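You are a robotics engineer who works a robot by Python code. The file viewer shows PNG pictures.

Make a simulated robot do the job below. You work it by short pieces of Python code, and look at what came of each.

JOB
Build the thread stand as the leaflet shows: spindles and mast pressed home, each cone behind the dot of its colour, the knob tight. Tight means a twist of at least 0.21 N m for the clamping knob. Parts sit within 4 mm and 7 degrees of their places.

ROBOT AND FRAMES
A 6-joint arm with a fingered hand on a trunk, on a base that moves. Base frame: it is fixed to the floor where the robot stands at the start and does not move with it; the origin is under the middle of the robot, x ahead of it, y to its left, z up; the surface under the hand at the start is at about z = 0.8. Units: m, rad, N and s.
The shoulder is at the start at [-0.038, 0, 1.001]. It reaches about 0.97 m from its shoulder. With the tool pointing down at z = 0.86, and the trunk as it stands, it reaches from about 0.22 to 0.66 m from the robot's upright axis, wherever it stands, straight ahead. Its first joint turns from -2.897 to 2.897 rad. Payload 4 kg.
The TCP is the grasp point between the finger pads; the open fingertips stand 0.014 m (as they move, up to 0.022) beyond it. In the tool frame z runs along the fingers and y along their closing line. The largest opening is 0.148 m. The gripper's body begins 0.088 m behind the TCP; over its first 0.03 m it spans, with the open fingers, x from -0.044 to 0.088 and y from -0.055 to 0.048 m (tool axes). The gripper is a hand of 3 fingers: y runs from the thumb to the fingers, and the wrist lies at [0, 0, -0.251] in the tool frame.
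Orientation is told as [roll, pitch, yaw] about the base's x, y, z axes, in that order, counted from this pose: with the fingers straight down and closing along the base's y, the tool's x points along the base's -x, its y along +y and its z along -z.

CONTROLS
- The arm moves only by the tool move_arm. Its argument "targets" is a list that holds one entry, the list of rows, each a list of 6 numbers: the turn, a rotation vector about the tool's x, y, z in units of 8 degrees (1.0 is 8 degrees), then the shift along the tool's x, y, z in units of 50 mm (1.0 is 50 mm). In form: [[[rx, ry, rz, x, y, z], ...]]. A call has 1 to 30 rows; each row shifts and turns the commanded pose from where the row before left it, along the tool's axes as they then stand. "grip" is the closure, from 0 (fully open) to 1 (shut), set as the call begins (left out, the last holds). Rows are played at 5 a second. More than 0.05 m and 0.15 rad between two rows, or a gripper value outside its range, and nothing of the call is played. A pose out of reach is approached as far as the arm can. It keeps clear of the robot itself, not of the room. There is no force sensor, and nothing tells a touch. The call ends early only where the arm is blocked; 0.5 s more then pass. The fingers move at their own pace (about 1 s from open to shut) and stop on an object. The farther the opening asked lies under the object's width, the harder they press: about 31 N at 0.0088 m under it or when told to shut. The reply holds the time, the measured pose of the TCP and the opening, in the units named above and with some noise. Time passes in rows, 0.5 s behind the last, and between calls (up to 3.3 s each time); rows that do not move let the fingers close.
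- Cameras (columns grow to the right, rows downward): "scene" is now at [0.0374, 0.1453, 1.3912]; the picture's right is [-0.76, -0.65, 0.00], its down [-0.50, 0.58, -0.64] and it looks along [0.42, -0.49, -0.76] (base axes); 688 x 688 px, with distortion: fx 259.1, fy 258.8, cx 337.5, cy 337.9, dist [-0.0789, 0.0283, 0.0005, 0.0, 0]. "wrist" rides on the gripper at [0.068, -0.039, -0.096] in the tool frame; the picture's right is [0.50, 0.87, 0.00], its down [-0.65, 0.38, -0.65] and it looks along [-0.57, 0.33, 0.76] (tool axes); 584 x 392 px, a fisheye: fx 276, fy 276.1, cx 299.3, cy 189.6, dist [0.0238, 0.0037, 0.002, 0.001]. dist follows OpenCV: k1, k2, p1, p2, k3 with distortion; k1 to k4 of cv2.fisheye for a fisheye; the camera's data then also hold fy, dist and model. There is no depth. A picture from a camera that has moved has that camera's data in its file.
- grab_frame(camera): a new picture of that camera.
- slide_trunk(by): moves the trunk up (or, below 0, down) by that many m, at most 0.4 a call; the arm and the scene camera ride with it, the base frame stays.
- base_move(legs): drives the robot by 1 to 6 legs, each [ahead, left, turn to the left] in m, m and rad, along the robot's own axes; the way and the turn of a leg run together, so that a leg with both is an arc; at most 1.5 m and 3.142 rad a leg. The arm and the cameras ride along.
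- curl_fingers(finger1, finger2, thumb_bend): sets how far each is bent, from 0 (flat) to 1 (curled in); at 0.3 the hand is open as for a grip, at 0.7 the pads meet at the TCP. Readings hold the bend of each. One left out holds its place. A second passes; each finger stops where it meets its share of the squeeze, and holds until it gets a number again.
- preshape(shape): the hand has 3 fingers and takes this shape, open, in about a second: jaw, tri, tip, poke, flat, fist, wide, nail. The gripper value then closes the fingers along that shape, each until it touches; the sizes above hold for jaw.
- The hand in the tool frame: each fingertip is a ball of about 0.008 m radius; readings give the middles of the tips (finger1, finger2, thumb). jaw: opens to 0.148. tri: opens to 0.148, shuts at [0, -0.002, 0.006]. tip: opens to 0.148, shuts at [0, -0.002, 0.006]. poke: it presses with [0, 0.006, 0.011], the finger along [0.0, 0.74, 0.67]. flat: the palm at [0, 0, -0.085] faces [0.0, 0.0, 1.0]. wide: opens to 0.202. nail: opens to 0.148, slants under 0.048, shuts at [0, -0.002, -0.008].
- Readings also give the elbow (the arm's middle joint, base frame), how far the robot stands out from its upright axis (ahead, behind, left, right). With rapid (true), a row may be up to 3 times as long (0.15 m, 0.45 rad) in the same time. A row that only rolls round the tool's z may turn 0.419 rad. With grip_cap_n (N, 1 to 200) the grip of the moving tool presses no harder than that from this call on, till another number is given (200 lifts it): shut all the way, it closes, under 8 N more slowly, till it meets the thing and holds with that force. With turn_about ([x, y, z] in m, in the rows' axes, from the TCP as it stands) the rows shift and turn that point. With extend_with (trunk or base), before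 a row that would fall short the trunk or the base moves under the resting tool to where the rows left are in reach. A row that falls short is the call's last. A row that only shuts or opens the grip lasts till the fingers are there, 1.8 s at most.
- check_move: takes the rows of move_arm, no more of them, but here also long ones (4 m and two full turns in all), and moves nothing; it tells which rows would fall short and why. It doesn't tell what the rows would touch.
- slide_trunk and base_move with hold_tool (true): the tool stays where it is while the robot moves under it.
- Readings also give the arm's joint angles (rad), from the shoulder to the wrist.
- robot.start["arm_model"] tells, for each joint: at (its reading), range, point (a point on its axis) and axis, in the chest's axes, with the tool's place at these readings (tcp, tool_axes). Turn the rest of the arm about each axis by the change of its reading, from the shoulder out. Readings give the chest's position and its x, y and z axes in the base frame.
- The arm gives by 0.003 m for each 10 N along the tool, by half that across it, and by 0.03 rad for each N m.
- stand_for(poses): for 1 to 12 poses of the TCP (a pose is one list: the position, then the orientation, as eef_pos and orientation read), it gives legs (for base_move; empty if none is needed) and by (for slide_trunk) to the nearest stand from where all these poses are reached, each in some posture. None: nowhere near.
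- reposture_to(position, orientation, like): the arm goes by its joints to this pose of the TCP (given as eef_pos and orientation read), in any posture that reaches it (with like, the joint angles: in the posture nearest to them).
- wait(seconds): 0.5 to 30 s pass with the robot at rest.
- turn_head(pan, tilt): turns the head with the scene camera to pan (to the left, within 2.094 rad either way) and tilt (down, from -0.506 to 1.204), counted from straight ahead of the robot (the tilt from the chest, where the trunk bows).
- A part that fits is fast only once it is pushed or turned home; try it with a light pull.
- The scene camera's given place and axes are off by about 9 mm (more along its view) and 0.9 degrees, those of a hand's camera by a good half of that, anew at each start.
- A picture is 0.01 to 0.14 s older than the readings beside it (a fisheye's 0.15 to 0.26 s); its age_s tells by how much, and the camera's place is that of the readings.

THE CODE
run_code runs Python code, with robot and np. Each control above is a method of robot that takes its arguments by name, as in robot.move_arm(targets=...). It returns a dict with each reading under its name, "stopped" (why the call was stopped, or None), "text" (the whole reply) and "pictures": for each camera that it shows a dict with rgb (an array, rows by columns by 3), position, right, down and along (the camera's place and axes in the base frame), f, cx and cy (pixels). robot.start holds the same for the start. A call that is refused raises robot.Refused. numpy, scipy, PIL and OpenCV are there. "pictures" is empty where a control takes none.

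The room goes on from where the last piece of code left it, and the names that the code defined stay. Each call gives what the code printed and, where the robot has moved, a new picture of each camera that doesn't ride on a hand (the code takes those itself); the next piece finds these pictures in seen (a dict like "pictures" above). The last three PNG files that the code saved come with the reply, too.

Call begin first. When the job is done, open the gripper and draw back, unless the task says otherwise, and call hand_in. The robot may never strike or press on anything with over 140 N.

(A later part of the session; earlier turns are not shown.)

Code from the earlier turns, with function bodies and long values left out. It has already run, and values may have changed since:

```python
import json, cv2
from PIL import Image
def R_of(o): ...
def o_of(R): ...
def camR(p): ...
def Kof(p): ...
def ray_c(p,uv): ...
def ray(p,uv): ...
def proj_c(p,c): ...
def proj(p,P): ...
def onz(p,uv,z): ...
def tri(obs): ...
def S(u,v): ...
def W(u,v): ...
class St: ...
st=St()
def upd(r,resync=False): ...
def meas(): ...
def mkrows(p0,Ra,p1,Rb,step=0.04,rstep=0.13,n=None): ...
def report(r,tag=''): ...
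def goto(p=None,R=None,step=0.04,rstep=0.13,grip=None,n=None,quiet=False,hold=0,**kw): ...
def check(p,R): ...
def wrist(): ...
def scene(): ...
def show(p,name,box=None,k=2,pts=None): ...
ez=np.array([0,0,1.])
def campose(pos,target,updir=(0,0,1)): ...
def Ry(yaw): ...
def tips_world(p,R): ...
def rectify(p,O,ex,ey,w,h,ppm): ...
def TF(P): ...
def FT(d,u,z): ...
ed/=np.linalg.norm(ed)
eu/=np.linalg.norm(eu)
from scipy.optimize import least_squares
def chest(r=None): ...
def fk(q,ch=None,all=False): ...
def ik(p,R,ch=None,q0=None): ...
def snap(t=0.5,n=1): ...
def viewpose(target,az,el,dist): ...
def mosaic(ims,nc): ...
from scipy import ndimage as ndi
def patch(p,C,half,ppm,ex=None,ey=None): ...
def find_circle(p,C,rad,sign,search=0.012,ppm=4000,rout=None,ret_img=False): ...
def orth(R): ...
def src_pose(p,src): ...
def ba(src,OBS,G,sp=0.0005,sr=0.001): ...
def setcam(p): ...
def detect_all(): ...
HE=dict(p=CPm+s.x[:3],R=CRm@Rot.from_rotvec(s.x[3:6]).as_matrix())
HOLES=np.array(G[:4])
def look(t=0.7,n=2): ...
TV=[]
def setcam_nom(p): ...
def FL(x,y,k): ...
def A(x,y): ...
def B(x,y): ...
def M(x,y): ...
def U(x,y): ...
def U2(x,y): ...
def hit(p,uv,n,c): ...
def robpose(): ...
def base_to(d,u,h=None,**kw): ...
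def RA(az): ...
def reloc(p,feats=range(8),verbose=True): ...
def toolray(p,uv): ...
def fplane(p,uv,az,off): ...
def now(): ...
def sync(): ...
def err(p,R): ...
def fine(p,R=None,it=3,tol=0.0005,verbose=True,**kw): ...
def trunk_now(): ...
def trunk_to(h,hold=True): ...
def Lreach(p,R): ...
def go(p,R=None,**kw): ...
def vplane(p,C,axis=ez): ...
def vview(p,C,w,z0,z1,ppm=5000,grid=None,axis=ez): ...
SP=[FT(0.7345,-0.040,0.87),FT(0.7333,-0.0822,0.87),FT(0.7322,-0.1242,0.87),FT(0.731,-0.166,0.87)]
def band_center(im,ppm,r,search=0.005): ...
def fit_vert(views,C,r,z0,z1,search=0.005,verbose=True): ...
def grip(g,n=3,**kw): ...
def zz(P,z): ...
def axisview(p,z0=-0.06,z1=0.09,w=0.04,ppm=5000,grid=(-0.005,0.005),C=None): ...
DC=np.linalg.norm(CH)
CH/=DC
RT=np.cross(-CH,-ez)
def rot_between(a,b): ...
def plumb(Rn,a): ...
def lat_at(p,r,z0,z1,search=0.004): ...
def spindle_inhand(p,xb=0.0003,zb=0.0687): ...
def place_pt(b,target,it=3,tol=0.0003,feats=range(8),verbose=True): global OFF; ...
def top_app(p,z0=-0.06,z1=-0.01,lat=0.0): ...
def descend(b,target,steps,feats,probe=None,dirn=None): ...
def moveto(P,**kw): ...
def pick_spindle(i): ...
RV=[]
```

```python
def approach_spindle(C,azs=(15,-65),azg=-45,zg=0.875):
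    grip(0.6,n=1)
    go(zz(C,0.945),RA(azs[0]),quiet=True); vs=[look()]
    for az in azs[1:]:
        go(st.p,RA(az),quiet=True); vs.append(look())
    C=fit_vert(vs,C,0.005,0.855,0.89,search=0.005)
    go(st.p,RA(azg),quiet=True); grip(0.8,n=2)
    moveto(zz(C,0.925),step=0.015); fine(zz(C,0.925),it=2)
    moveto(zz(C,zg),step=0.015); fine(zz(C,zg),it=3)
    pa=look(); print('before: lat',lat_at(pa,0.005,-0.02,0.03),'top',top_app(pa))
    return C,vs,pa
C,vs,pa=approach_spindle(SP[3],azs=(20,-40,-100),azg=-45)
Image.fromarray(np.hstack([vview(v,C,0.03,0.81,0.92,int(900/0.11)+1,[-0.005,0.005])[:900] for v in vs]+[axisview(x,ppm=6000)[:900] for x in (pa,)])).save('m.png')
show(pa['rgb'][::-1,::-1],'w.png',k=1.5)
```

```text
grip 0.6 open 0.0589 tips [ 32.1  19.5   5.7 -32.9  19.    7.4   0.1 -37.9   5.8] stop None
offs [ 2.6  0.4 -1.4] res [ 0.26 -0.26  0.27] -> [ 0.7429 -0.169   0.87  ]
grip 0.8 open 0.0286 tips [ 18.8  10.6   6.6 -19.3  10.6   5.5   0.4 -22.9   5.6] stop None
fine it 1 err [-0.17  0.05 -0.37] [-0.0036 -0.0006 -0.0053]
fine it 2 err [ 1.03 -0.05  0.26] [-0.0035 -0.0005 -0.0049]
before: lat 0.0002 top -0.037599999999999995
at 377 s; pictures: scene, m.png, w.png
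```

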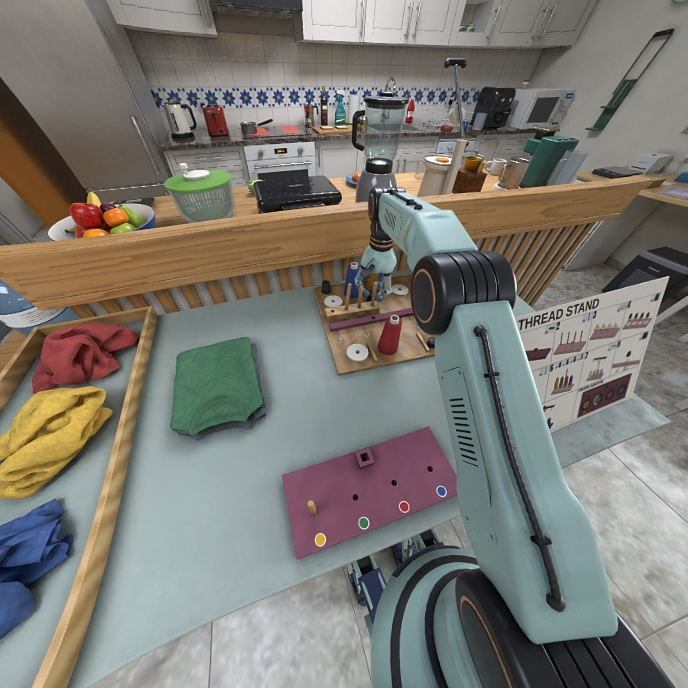

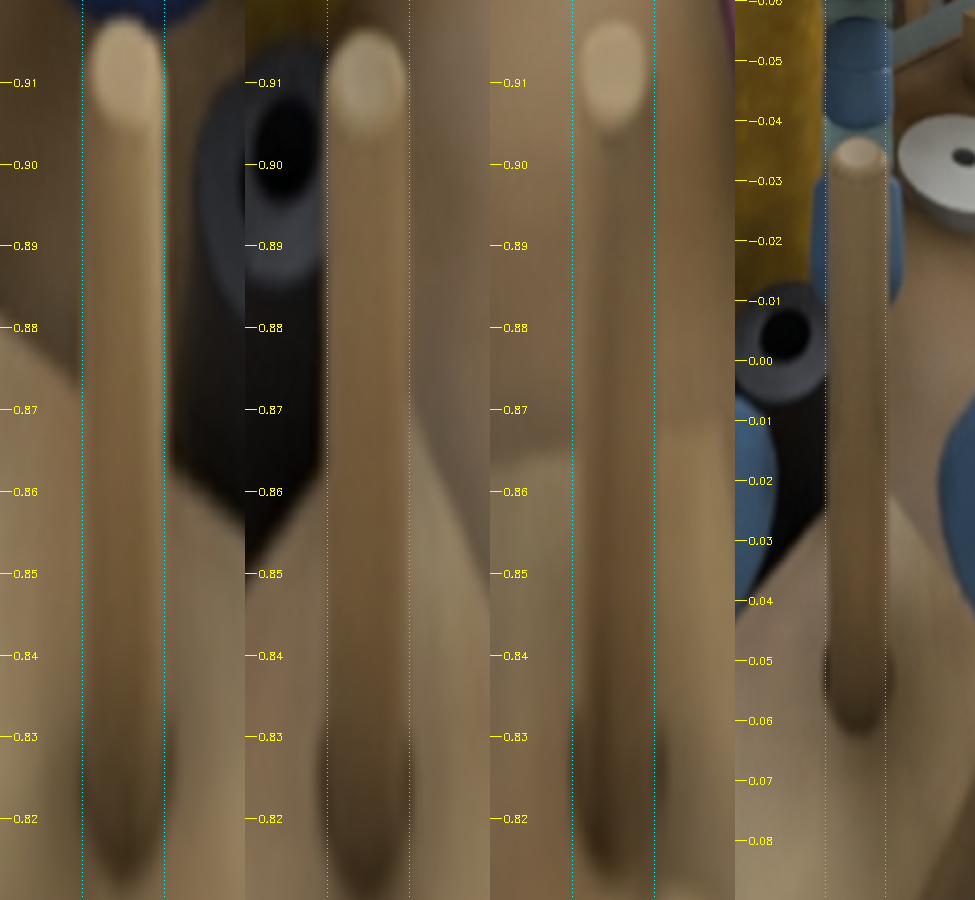

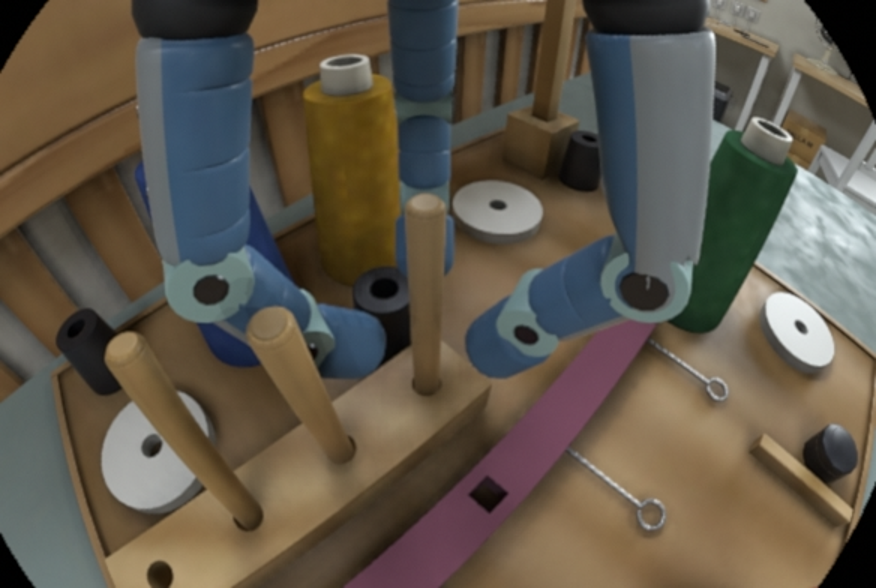

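```python
go(st.p,RA(-75),rstep=0.08); pa=look(); print('lat',lat_at(pa,0.005,-0.02,0.03),'top',top_app(pa))
grip(0.9,n=4); pa2=look()
grip(0.955,n=5); pb=look()
Image.fromarray(np.hstack([axisview(x,ppm=6000)[:900] for x in (pa,pa2,pb)])).save('m.png')
show(pb['rgb'][::-1,::-1],'w.png',k=1.5)
```

```text
t 378.4 pos [ 0.6184 -0.4424  0.8768] ori [ 0.     0.001 -2.235] err mm [-1.3  1.3  0.7] rot [ 0.001 -0.001 -0.005] open 0.0294 stop None
lat 0.0002 top -0.036699999999999997
grip 0.9 open 0.0149 tips [ 14.2   7.9   5.5 -13.1   8.2   6.2   0.1 -16.3   6. ] stop None
grip 0.955 open 0.0102 tips [ 9.1  5.   3.6 -9.   4.7  3.8  0.1 -9.6  5.2] stop None
at 384 s; pictures: scene, m.png, w.png
```

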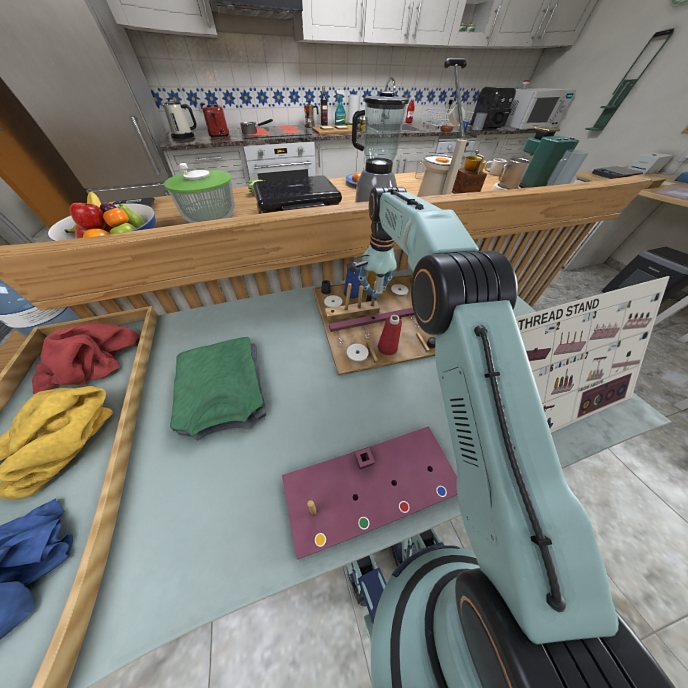

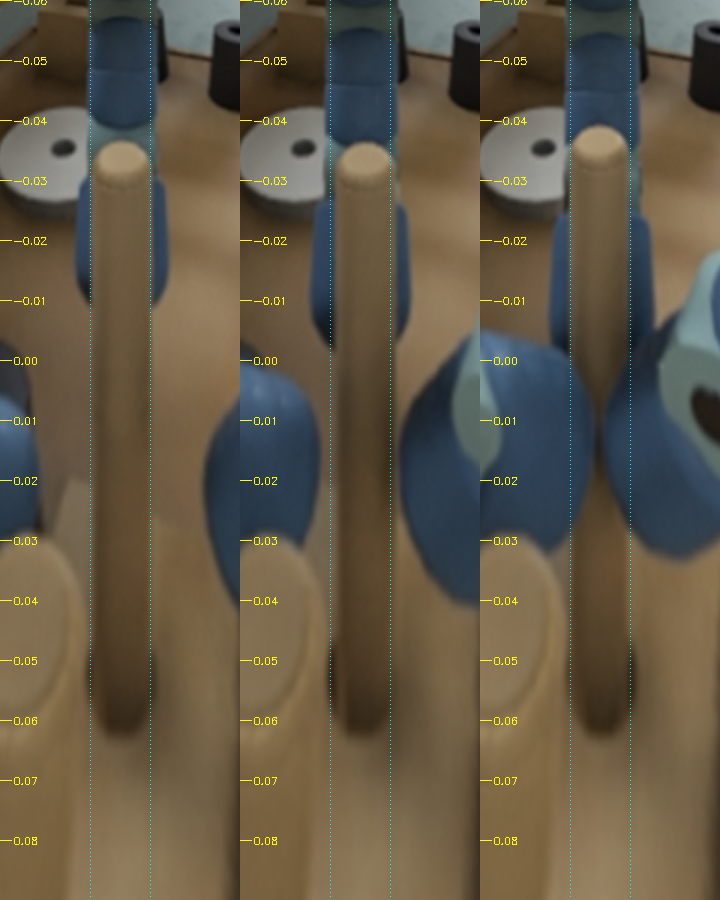

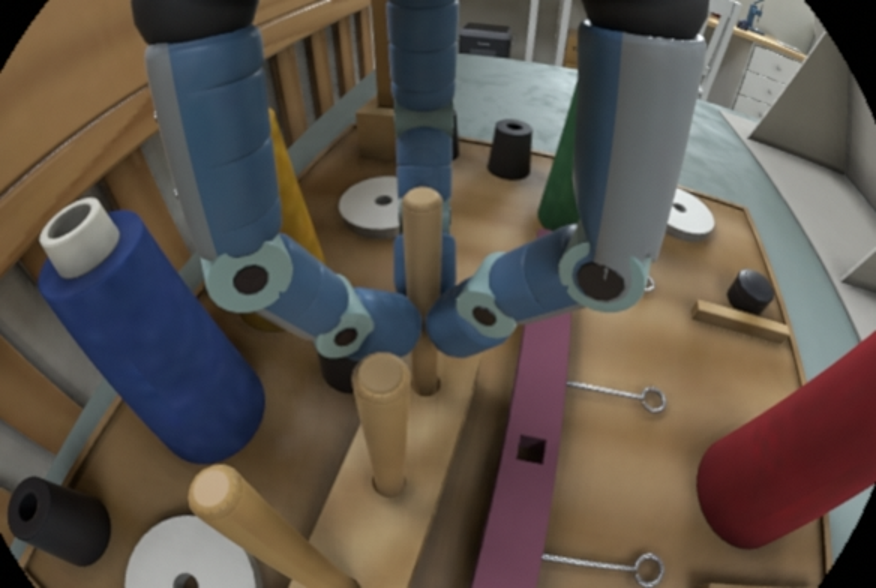

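```python
def lift_and_carry(j):
    go(st.p+ez*0.012,step=0.004,quiet=True); go(st.p+ez*0.028,step=0.007,quiet=True); pd=look()
    print('after: top',top_app(pd),'open',st.r['opening'])
    assert st.r['opening']>0.005
    u=TF(st.p)[1]
    go(FT(0.68,u,0.96),step=0.02,quiet=True)
    go(FT(0.63,max(u,-0.06),1.01),step=0.03,quiet=True)
    go(FT(0.48,0.03,1.01),RA(0),quiet=True)
    base_to(0.02,-0.03)
    go(zz(HOLES[j],1.0),RA(0),quiet=True)
    go(zz(HOLES[j],0.905)+ed*0.012,RA(0),step=0.02,quiet=True)
    return look()
def bottom_app(p,lat,z0=0.06,z1=0.095):
    im=axisview(p,z0,z1,w=0.003,ppm=10000,grid=None,C=RT*lat).astype(np.float32).mean(1)
    f=ndi.gaussian_filter1d((im[:,1]-im[:,2])/(im.sum(1)+10),4); g=-np.gradient(f)
    return z0+g.argmax()/10000
def spindle_inhand(p,L=0.106):
    l0=lat_at(p,0.005,-0.032,-0.022); l1=lat_at(p,0.005,0.04,0.06); sl=(l1-l0)/0.077
    lb=l1+sl*0.018
    ta=top_app(p,lat=l0); ba_=bottom_app(p,lb); zc=HE['p'][2]
    def f(x):
        zt,tau=x; zb=zt+L
        xt=(zt-0.005)*tau-0.004; xb=(zb-0.005)*tau+0.004
        return [zc+(zt-zc)*DC/(DC-xt)-ta, zc+(zb-zc)*DC/(DC-xb)-ba_]
    zt,tau=least_squares(f,[-0.037,0]).x; zb=zt+L
    b=RT*lb+CH*(zb-0.005)*tau+ez*zb; a=RT*sl+CH*tau+ez
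    print('lat top',round(l0*1000,2),'lat bottom',round(lb*1000,2),'tilt',round(sl,4),'top',ta,'bot',ba_,'zb',round(zb,4),'tau',round(tau,4)); return b,a/np.linalg.norm(a)
j=1; FE=[k for k in range(8) if k>j]
p=lift_and_carry(j); x=reloc(p,FE); OFF=x[:3].copy()
b,a=spindle_inhand(p)
Image.fromarray(axisview(p,z1=0.11,ppm=5000)).save('m.png')
```

```text
after: top -0.0392 open 0.0106
base (array([ 0.0194, -0.0276]), -0.395) stop None t 393.1 tcp [0.3894 0.0609 1.0112]
reloc [2, 3, 4, 5, 6, 7] d,u,z mm [1.2  0.65 0.77] yaw 0.0014 px 0.04
lat top -0.4 lat bottom 0.59 tilt 0.0104 top -0.03899999999999999 bot 0.0749 zb 0.0691 tau -0.0185
at 397 s; pictures: scene, m.png
```

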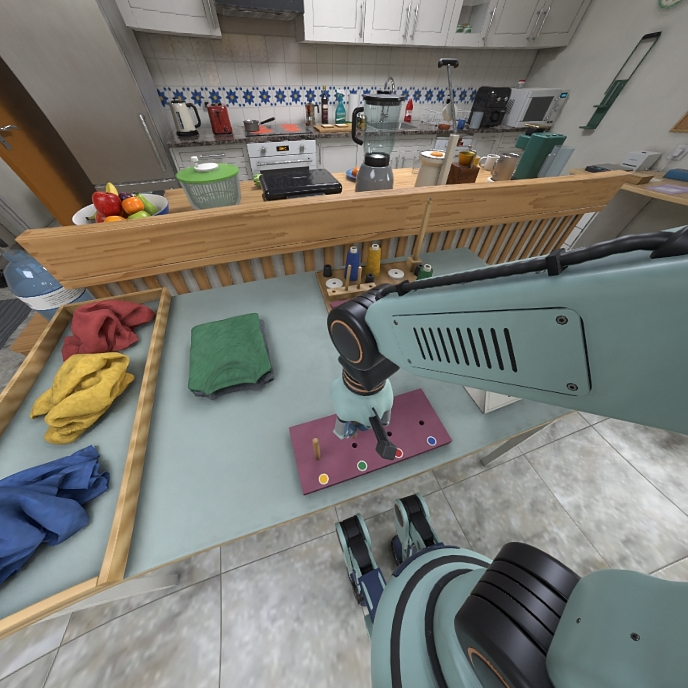

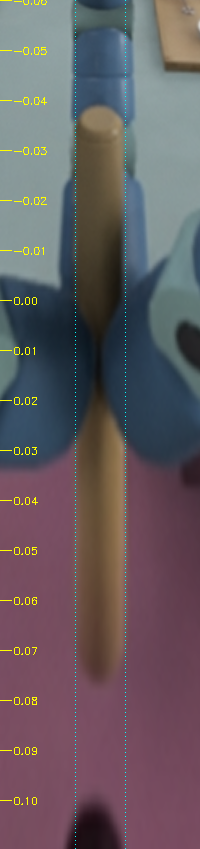

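```python
def bottom_app(p,lat,z0=0.065,z1=0.088):
    im=axisview(p,z0,z1,w=0.003,ppm=10000,grid=None,C=RT*lat).astype(np.float32).mean(1)
    g=np.gradient(ndi.gaussian_filter1d(im[:,2],5)); w=np.clip(g-0.5*g.max(),0,None)
    return round(z0+(w*np.arange(len(g))).sum()/w.sum()/10000,4)
b,a=spindle_inhand(p,L=0.1055)
def align_spindle(j,b,a):
    Rp=plumb(RA(0),a)
    go(HOLES[j]+OFF+ez*0.006-Rp@b,Rp,step=0.01,quiet=True)
    p,e=place_pt(b,HOLES[j]+ez*0.004,it=1,feats=FE,tol=0.0005)
    p,e=place_pt(b,HOLES[j]+ez*0.002,it=2,feats=FE,tol=0.0005)
    return p
p=align_spindle(j,b,a)
ps=descend(b,HOLES[j],[0.002,0.002,0.003,0.003],FE,lambda p:round(top_app(p),4))
Image.fromarray(np.hstack([axisview(x,ppm=6000) for x in [p]+ps])).save('m.png')
```

```text
lat top -0.4 lat bottom 0.59 tilt 0.0104 top -0.03899999999999999 bot 0.0763 zb 0.0689 tau -0.007
 err d,u,z [0.48 0.13 3.04] OFF [0.79 0.43 0.26] True
 err d,u,z [ 0.37  0.11 -0.09] OFF [0.67 0.26 0.19] True
 err d,u,z [0.38 0.12 1.92] OFF [0.66 0.25 0.18] True
 err d,u,z [ 0.35  0.12 -0.03] OFF [1.33 0.69 0.67] True
cmd z 0.8848 lag mm [0.7 0.6 0.8] tip [0.4 0.1 0.3] eefz 0.8855 tips z [0.0038, 0.0038, 0.0045] -0.039 
cmd z 0.8828 lag mm [ 0.8 -0.1  0.2] tip [ 0.4  0.2 -2.4] eefz 0.8832 tips z [0.0038, 0.0038, 0.0045] -0.039 
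cmd z 0.8798 lag mm [0.6 0.2 0.3] tip [ 0.3  0.2 -5.5] eefz 0.8799 tips z [0.0038, 0.0038, 0.0045] -0.039 
cmd z 0.8768 lag mm [0.4 0.4 0.7] tip [ 0.2  0.2 -7.8] eefz 0.8776 tips z [0.0038, 0.0038, 0.0045] -0.039
at 406 s; pictures: scene, m.png
```

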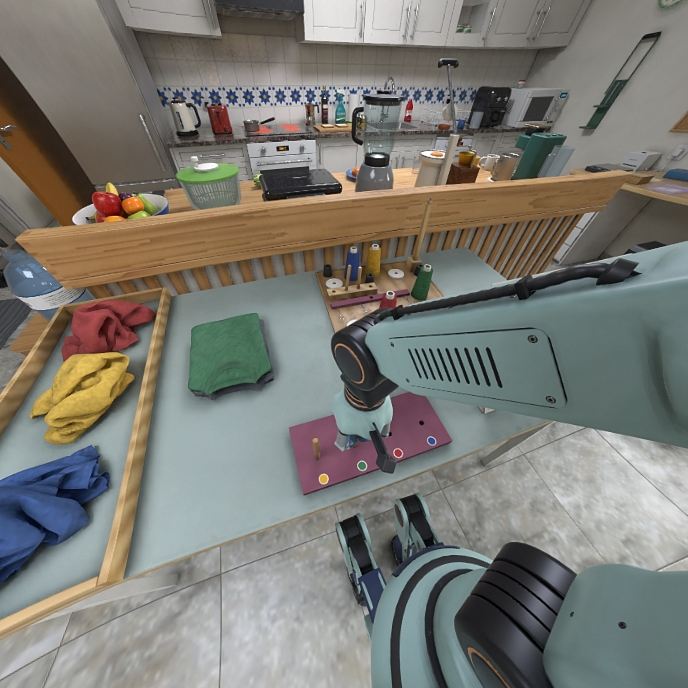

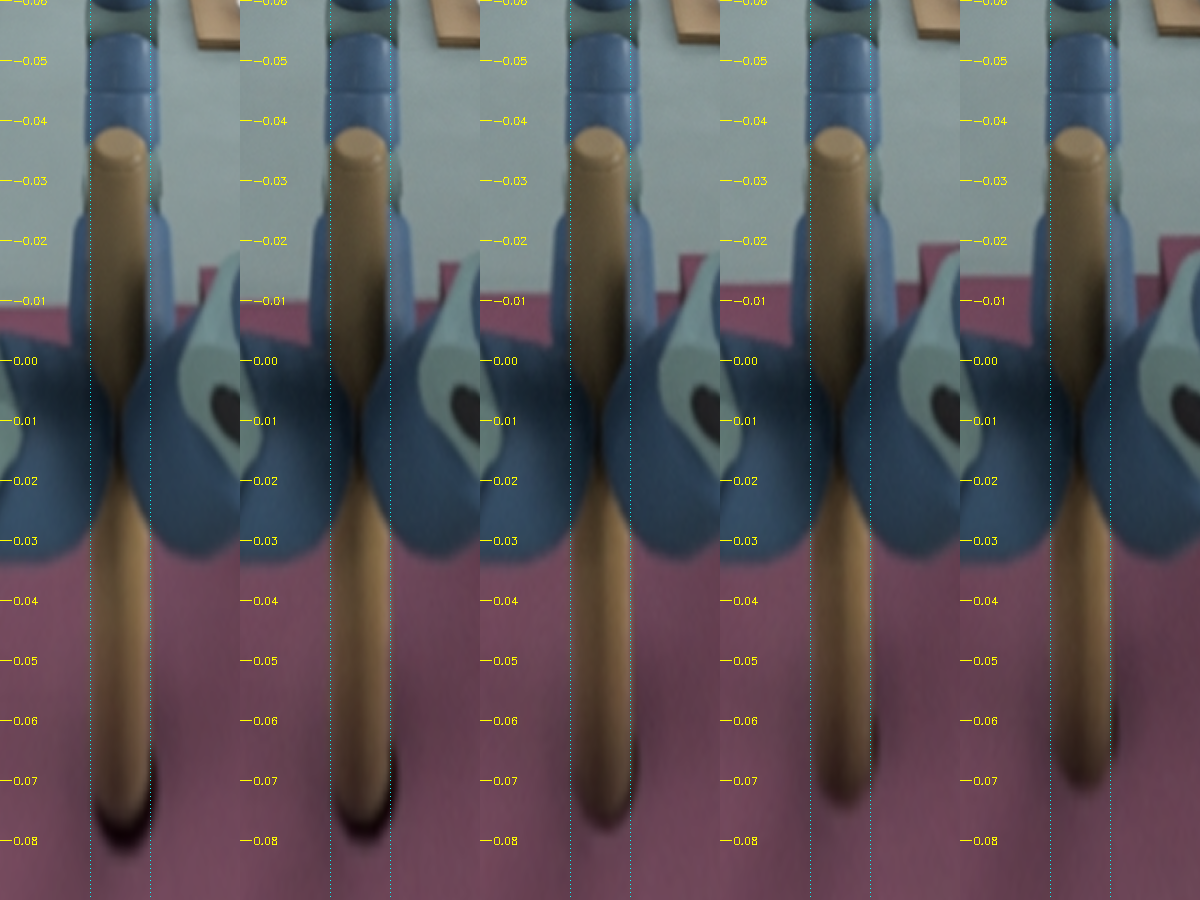

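```python
def press_and_test(b,target,FE,steps=(0.002,0.002,0.002,0.002,0.003),probe=None,pull=0.0017):
    lag0=(now()[0]-st.p)[2]
    ps=descend(b,target,list(steps),FE,probe)
    lag=(now()[0]-st.p)[2]-lag0; print('unload, lag',lag)
    ps+=descend(b,target,[-lag],FE,probe)
    for k in range(4):
        lag=(now()[0]-st.p)[2]-lag0
        if lag<-pull+0.0004: break
        ps+=descend(b,target,[-0.001],FE,probe)
    print('pull lag',round(((now()[0]-st.p)[2]-lag0)*1000,1))
    return ps
ps=press_and_test(b,HOLES[j],FE,probe=lambda p:round(top_app(p),4))
```

```text
cmd z 0.8748 lag mm [0.7 0.2 0.1] tip [  0.3   0.2 -10.4] eefz 0.8743 tips z [0.0038, 0.0038, 0.0045] -0.039 
cmd z 0.8728 lag mm [0.5 0.  1.2] tip [  0.3   0.2 -11.5] eefz 0.8734 tips z [0.0038, 0.0038, 0.0045] -0.039 
cmd z 0.8708 lag mm [ 0.  -0.   2.2] tip [  0.   -0.1 -12.2] eefz 0.8731 tips z [0.0038, 0.0038, 0.005] -0.0394 
cmd z 0.8688 lag mm [-0.2  0.5  4.3] tip [  0.1   0.2 -12.4] eefz 0.8728 tips z [0.0038, 0.0038, 0.005] -0.0397 
cmd z 0.8658 lag mm [0.4 0.2 6.6] tip [  0.3  -0.4 -13.7] eefz 0.871 tips z [0.0038, 0.0025, 0.0041] -0.0409 
unload, lag 0.005833500591672869
cmd z 0.8717 lag mm [ 0.  -0.3  2. ] tip [  0.1  -0.6 -12.6] eefz 0.8725 tips z [0.0038, 0.0025, 0.0041] -0.0398 
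cmd z 0.8727 lag mm [-0.1  0.2  1. ] tip [  0.1  -0.2 -12.3] eefz 0.8737 tips z [0.0038, 0.0035, 0.0041] -0.0396 
cmd z 0.8737 lag mm [ 0.4 -0.4  0.1] tip [ -0.   -0.5 -11.9] eefz 0.8742 tips z [0.0038, 0.0035, 0.0041] -0.0391 
cmd z 0.8747 lag mm [ 0.6  0.6 -0.3] tip [ -0.2  -0.  -11.5] eefz 0.8726 tips z [0.0038, 0.0035, 0.0047] -0.0388 
cmd z 0.8757 lag mm [ 0.7  0.1 -1.1] tip [ -0.1  -0.1 -11. ] eefz 0.8751 tips z [0.0052, 0.0035, 0.0047] -0.0383 
pull lag -1.8
at 417 s; pictures: scene
```

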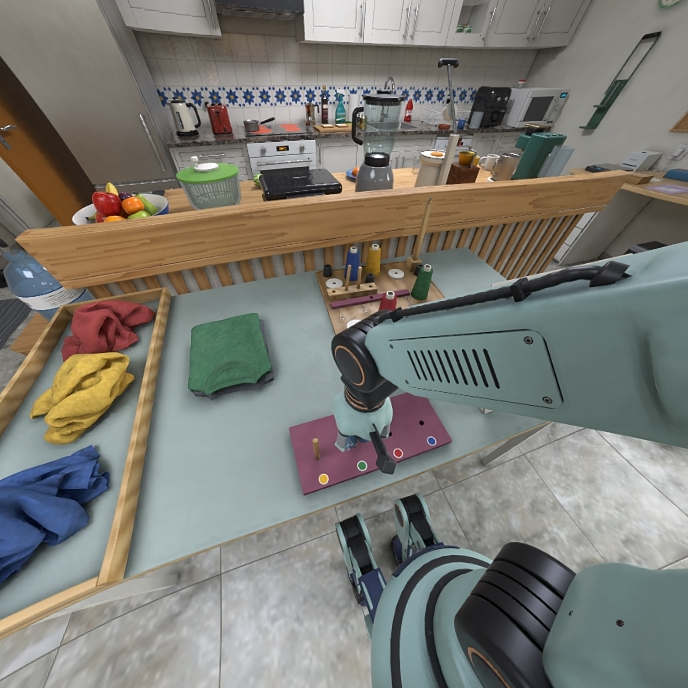

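```python
def finish_spindle():
    goto(st.p-ez*0.008,step=0.002,quiet=True); goto(st.p+ez*0.0045,step=0.002,quiet=True)
    grip(0.8,n=4)
    go(st.p+ez*0.08,step=0.02,quiet=True)
finish_spindle()
go(FT(0.40,0.03,1.0),RA(0),quiet=True)
base_to(0.11,-0.06)
go(FT(0.66,-0.10,0.97),RA(0),quiet=True)
def survey_spindle(C,azs):
    grip(0.6,n=1)
    go(zz(C,0.945),RA(azs[0]),quiet=True); vs=[look()]
    for az in azs[1:]:
        go(st.p,RA(az),quiet=True); vs.append(look())
    Ct=fit_vert(vs,C,0.005,0.885,0.9,search=0.011); Cm=fit_vert(vs,C,0.005,0.862,0.878,search=0.009); Cb=fit_vert(vs,C,0.005,0.838,0.85,search=0.006)
    Image.fromarray(np.hstack([vview(v,C,0.04,0.81,0.92,7000,[-0.005,0.005]) for v in vs])).save('m.png')
    return Ct,Cm,Cb,vs
Ct,Cm,Cb,vs=survey_spindle(FT(0.745,-0.127,0.87),(30,-10,-55))
```

```text
grip 0.8 open 0.0304 tips [ 20.   10.9   5.8 -19.4  10.8   5.4  -0.9 -22.    6.1] stop None
base (array([ 0.112 , -0.0629]), -0.398) stop None t 424.7 tcp [ 0.4933 -0.004   0.9977]
grip 0.6 open 0.0597 tips [ 31.7  19.    6.2 -32.2  19.5   5.2   0.7 -37.2   6.5] stop None
offs [-7.6 -2.6  4.4] res [ 0.03 -0.05  0.03] -> [ 0.7367 -0.123   0.87  ]
offs [-5.3 -2.3  3.9] res [ 0.4  -0.57  0.37] -> [ 0.7386 -0.1242  0.87  ]
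offs [-3.5 -1.7  2.5] res [ 0.31 -0.45  0.29] -> [ 0.7408 -0.125   0.87  ]
at 434 s; pictures: scene, m.png
```

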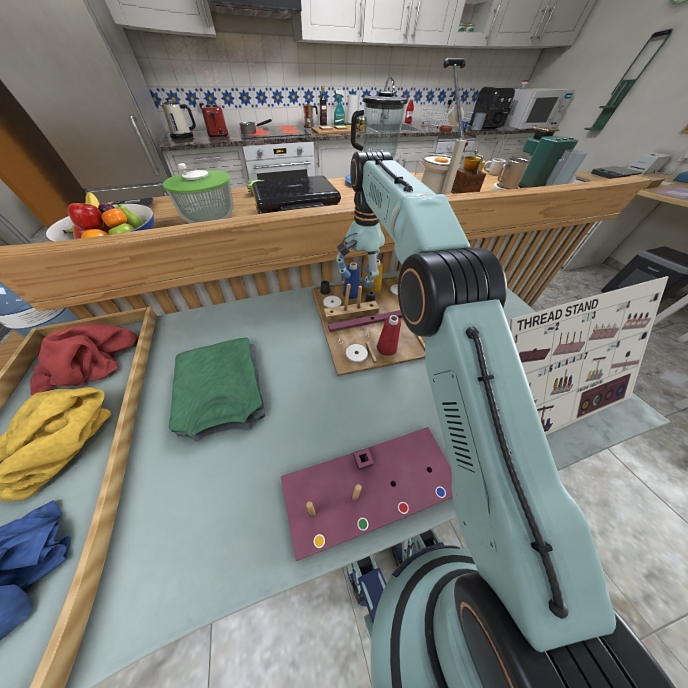

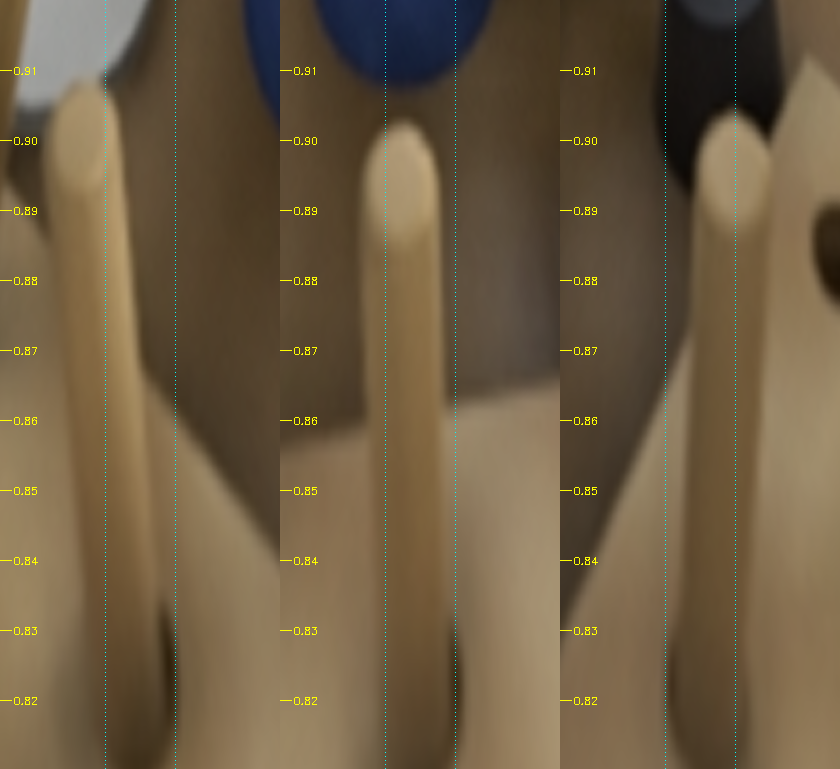

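```python
def grasp_leaning(H,az):
    go(st.p,RA(az),quiet=True); grip(0.72,n=2)
    moveto(zz(H,0.93),step=0.015); fine(zz(H,0.93),it=2)
    moveto(zz(H,0.875),step=0.012); fine(zz(H,0.875),it=2)
    ps=[look()]
    for g in (0.84,0.88,0.92):
        grip(g,n=3); ps.append(look()); print('  lat',lat_at(ps[-1],0.005,-0.03,-0.015,search=0.008),'top',top_app(ps[-1]))
    Image.fromarray(np.hstack([axisview(x,ppm=6000)[:900] for x in ps])).save('m.png')
    show(ps[-1]['rgb'][::-1,::-1],'w.png',k=1.5)
grasp_leaning(FT(0.7435,-0.1263,0.87),-86)
```

```text
grip 0.72 open 0.0414 tips [ 23.9  13.9   5.8 -25.3  14.4   6.2  -0.5 -28.2   5.6] stop None
fine it 1 err [-0.07  0.57  1.54] [0.0018 0.0018 0.0002]
fine it 1 err [ 1.1  -0.8   1.21] [ 0.0015  0.0027 -0.0003]
grip 0.84 open 0.0239 tips [ 16.2   9.2   6.3 -16.7   8.3   6.3   0.1 -20.1   6.4] stop None
  lat 0.0004 top -0.0374
grip 0.88 open 0.0161 tips [ 10.2   5.5   4.5 -10.8   5.6   3.9  -0.3 -14.6   4.5] stop None
  lat 0.0002 top -0.037899999999999996
grip 0.92 open 0.0151 tips [  8.8   5.3   3.3  -7.9   3.2   2.9   0.8 -12.2   4.3] stop None
  lat 0.0016 top -0.0377
at 450 s; pictures: scene, m.png, w.png
```

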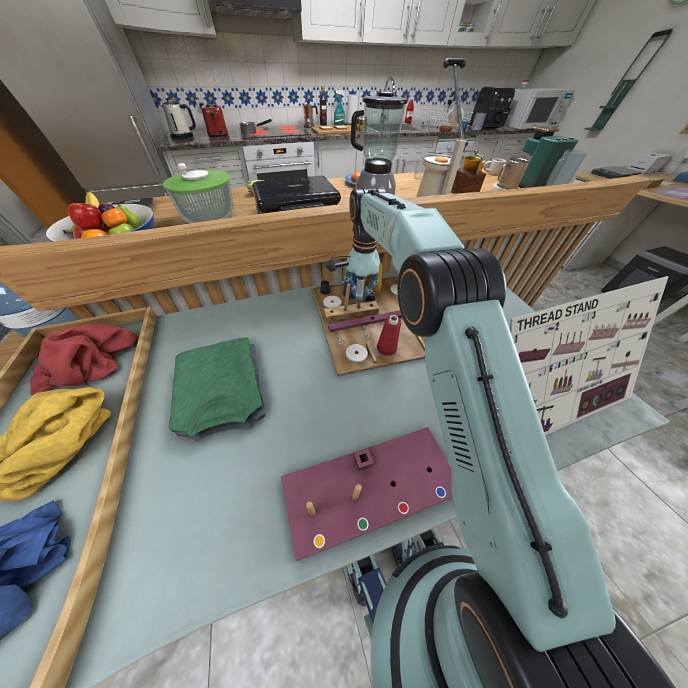

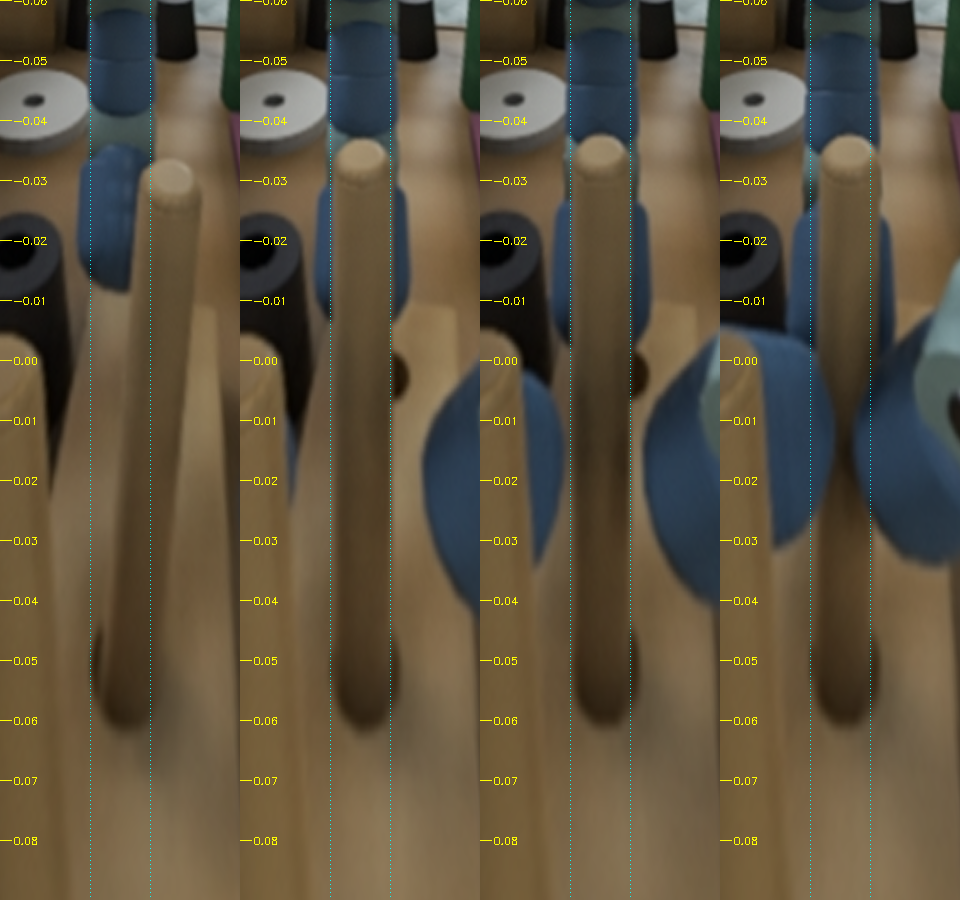

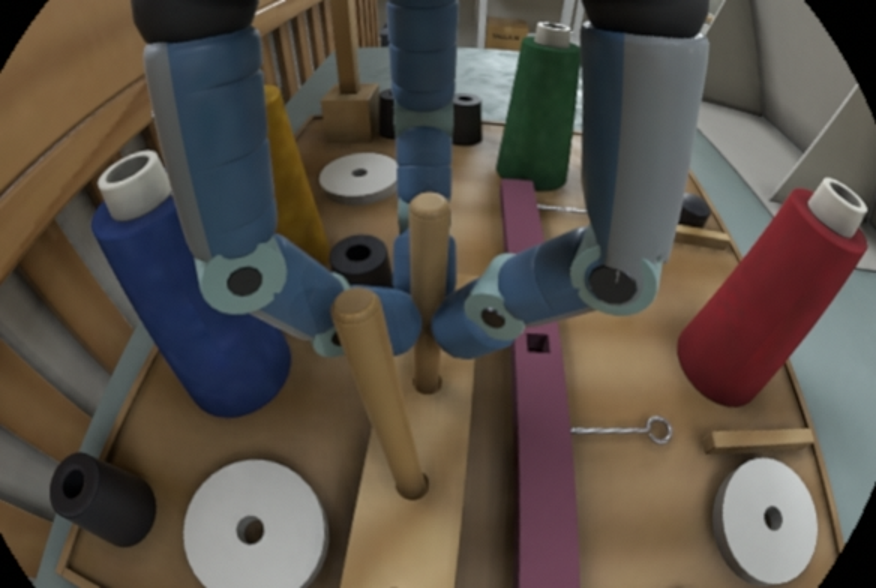

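```python
grip(0.8,n=3); p0=look(); grip(0.9,n=4); pa=look(); grip(0.955,n=5); pb=look()
print(lat_at(pb,0.005,-0.03,-0.015),top_app(pb))
Image.fromarray(np.hstack([axisview(x,ppm=6000)[:900] for x in (p0,pa,pb)])).save('m.png')
```

```text
grip 0.8 open 0.0297 tips [ 19.4  10.5   6.2 -18.7  11.7   6.2  -0.6 -22.2   5.1] stop None
grip 0.9 open 0.0147 tips [  9.7   6.1   4.1  -9.2   6.3   3.9   0.9 -14.1   5.9] stop None
grip 0.955 open 0.0102 tips [  8.9   5.    4.   -9.    3.5   4.3   1.  -11.4   3.2] stop None
0.0002 -0.0392
at 457 s; pictures: scene, m.png
```

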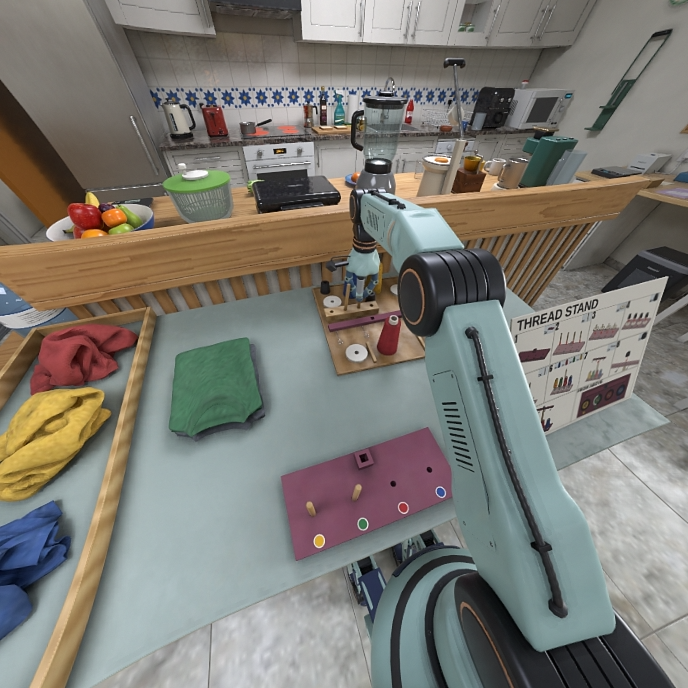

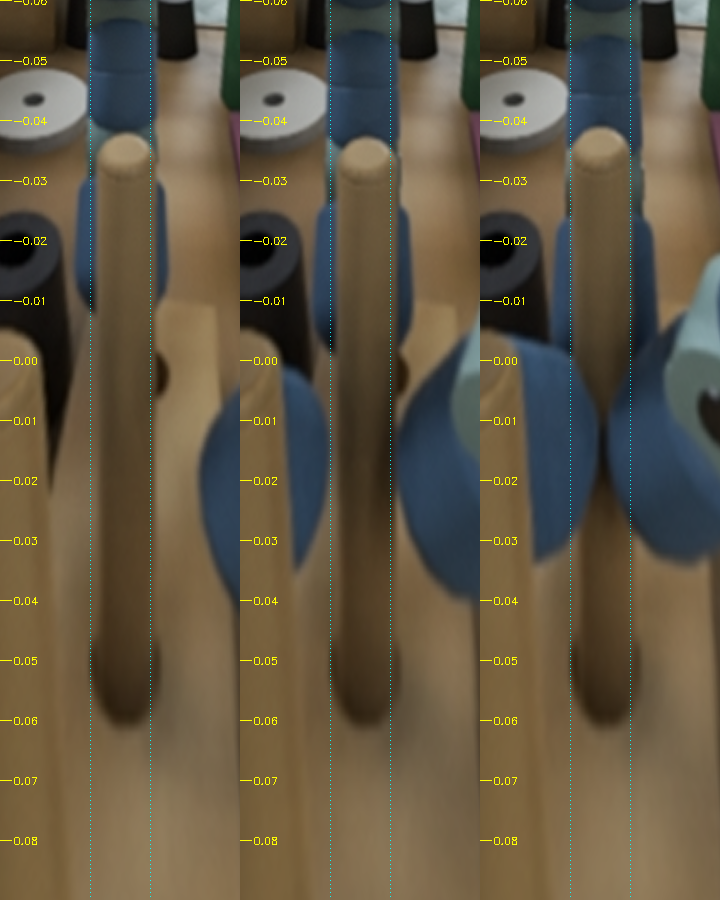

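```python
j=2; FE=[3,4,5,6,7]
p=lift_and_carry(j); x=reloc(p,FE); OFF=x[:3].copy()
b,a=spindle_inhand(p,L=0.1055); p_in=p
p=align_spindle(j,b,a)
ps=descend(b,HOLES[j],[0.002,0.002,0.003,0.003],FE,lambda p:round(top_app(p),4))
Image.fromarray(np.hstack([axisview(x,ppm=6000) for x in [p_in,p]+ps])).save('m.png')
```

```text
after: top -0.0392 open 0.0109
base (array([ 0.0192, -0.0261]), -0.4) stop None t 466.6 tcp [0.389  0.0664 1.0103]
reloc [3, 4, 5, 6, 7] d,u,z mm [ 0.54  0.61 -0.14] yaw 0.0012 px 0.04
lat top 0.6 lat bottom 1.34 tilt 0.0078 top -0.0394 bot 0.0781 zb 0.0689 tau 0.0063
 err d,u,z [ 0.17 -2.43  1.66] OFF [ 0.3   0.51 -0.3 ] True
 err d,u,z [ 0.11  0.69 -0.35] OFF [1.03 1.06 0.3 ] True
 err d,u,z [0.1  0.69 1.64] OFF [1.04 1.06 0.31] True
 err d,u,z [-0.25 -0.28  0.02] OFF [1.13 0.93 0.5 ] True
cmd z 0.8855 lag mm [ 1.  -1.9 -0.3] tip [-0.2 -0.3  0. ] eefz 0.8853 tips z [0.004, 0.0043, 0.0042] -0.039 
cmd z 0.8835 lag mm [ 1.  -1.9 -0.6] tip [-0.2 -0.4 -2. ] eefz 0.883 tips z [0.004, 0.0043, 0.0042] -0.0392 
cmd z 0.8805 lag mm [ 0.6 -1.9  0.5] tip [-0.3 -0.4 -4. ] eefz 0.8814 tips z [0.0043, 0.0043, 0.0042] -0.039 
cmd z 0.8775 lag mm [ 0.7 -1.9  0.1] tip [-0.2 -0.4 -7.7] eefz 0.8772 tips z [0.0043, 0.0043, 0.0042] -0.039
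at 480 s; pictures: scene, m.png
```

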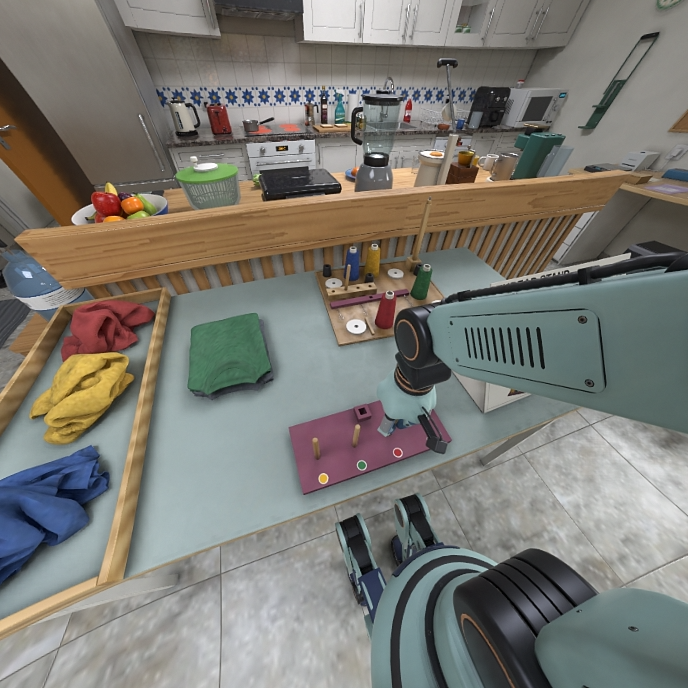

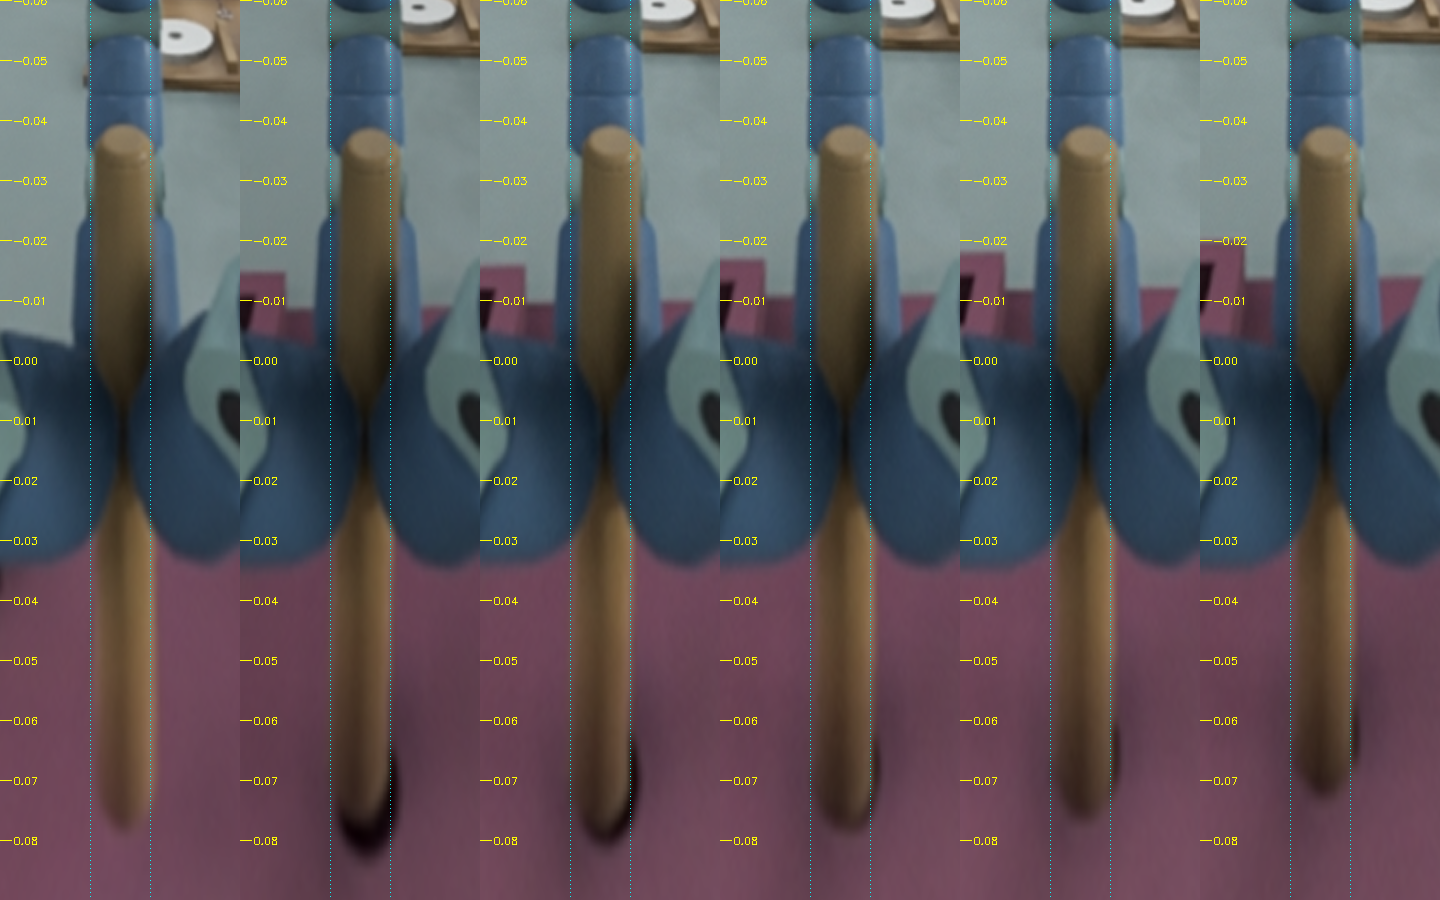

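```python
ps=press_and_test(b,HOLES[j],FE,probe=lambda p:round(top_app(p),4))
Image.fromarray(np.hstack([axisview(x,ppm=5000) for x in ps[::2]])).save('m.png')
```

```text
cmd z 0.8755 lag mm [ 1.8 -2.5  0.1] tip [ 0.7 -0.7 -9.7] eefz 0.8756 tips z [0.0043, 0.0043, 0.0042] -0.0391 
cmd z 0.8735 lag mm [ 0.8 -1.1 -0.4] tip [  0.    0.5 -11.8] eefz 0.8744 tips z [0.0043, 0.0043, 0.0042] -0.0389 
cmd z 0.8715 lag mm [ 0.5 -1.1  1.1] tip [  0.    0.2 -12.4] eefz 0.8736 tips z [0.0043, 0.0043, 0.0042] -0.0393 
cmd z 0.8695 lag mm [ 0.8 -1.1  2.8] tip [  0.1   0.1 -12.9] eefz 0.8731 tips z [0.0039, 0.0043, 0.0042] -0.0398 
cmd z 0.8665 lag mm [-0.4 -1.9  5.7] tip [  0.2  -0.1 -13.6] eefz 0.8718 tips z [0.0039, 0.0039, 0.0039] -0.0405 
unload, lag 0.005606000095189301
cmd z 0.8721 lag mm [-0.4 -1.5  1.1] tip [ -0.1  -0.1 -12.8] eefz 0.8732 tips z [0.0038, 0.0041, 0.0039] -0.0397 
cmd z 0.8731 lag mm [-0.3 -1.6  0.3] tip [ -0.1  -0.1 -12.6] eefz 0.8734 tips z [0.0038, 0.0041, 0.0039] -0.0395 
cmd z 0.8741 lag mm [-0.5 -1.3 -0.7] tip [ -0.1   0.2 -12.2] eefz 0.8729 tips z [0.0038, 0.0041, 0.004] -0.0391 
cmd z 0.8751 lag mm [ 0.2 -1.5 -0.6] tip [ -0.2   0.1 -11.8] eefz 0.8732 tips z [0.0038, 0.0041, 0.004] -0.0388 
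cmd z 0.8761 lag mm [-0.3 -1.6  0.7] tip [ 0.   0.2 -8.7] eefz 0.8761 tips z [0.0038, 0.0041, 0.004] -0.0394 
pull lag 0.6
at 491 s; pictures: scene, m.png
```

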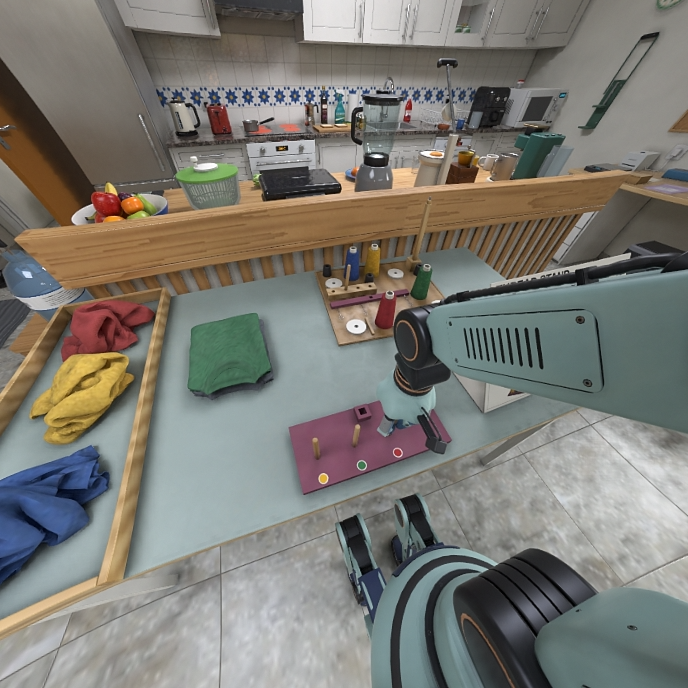

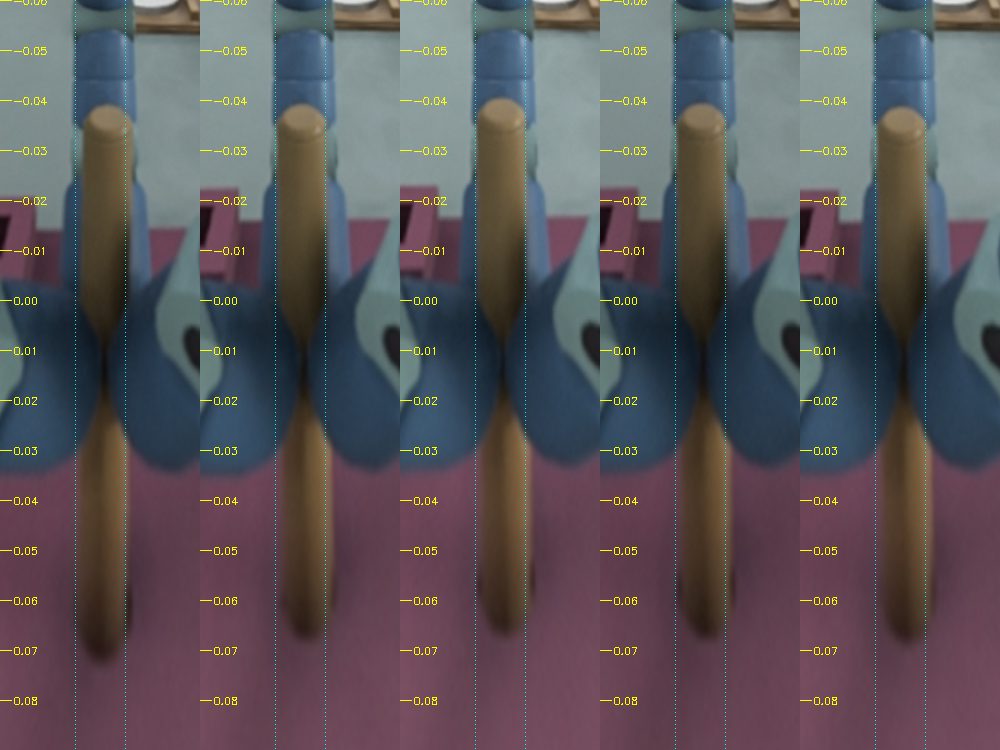

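```python
pr=lambda p:round(top_app(p),4)
ps=descend(b,HOLES[j],[0.003,0.003,0.0036,-0.0063,-0.001,-0.001],FE,pr)
```

```text
cmd z 0.8731 lag mm [-0.3 -1.6  0.3] tip [ -0.1   0.1 -12.5] eefz 0.8725 tips z [0.0038, 0.0041, 0.004] -0.0394 
cmd z 0.8701 lag mm [ 0.1 -1.9  3.1] tip [  0.1   0.  -12.9] eefz 0.872 tips z [0.0038, 0.0041, 0.004] -0.0398 
cmd z 0.8665 lag mm [-0.1 -1.6  5.7] tip [  0.2  -0.1 -13.8] eefz 0.8714 tips z [0.0048, 0.0041, 0.0042] -0.0408 
cmd z 0.8728 lag mm [-0.3 -1.6  0.6] tip [ -0.2  -0.1 -12.7] eefz 0.8732 tips z [0.0035, 0.0044, 0.0042] -0.0395 
cmd z 0.8738 lag mm [-0.2 -1.5  0.2] tip [ -0.2  -0.1 -12.2] eefz 0.8736 tips z [0.0035, 0.0044, 0.0042] -0.0392 
cmd z 0.8748 lag mm [ 1.1 -1.7 -1.5] tip [ -0.2  -0.1 -12. ] eefz 0.8731 tips z [0.0035, 0.0044, 0.0043] -0.039
at 499 s; pictures: scene
```

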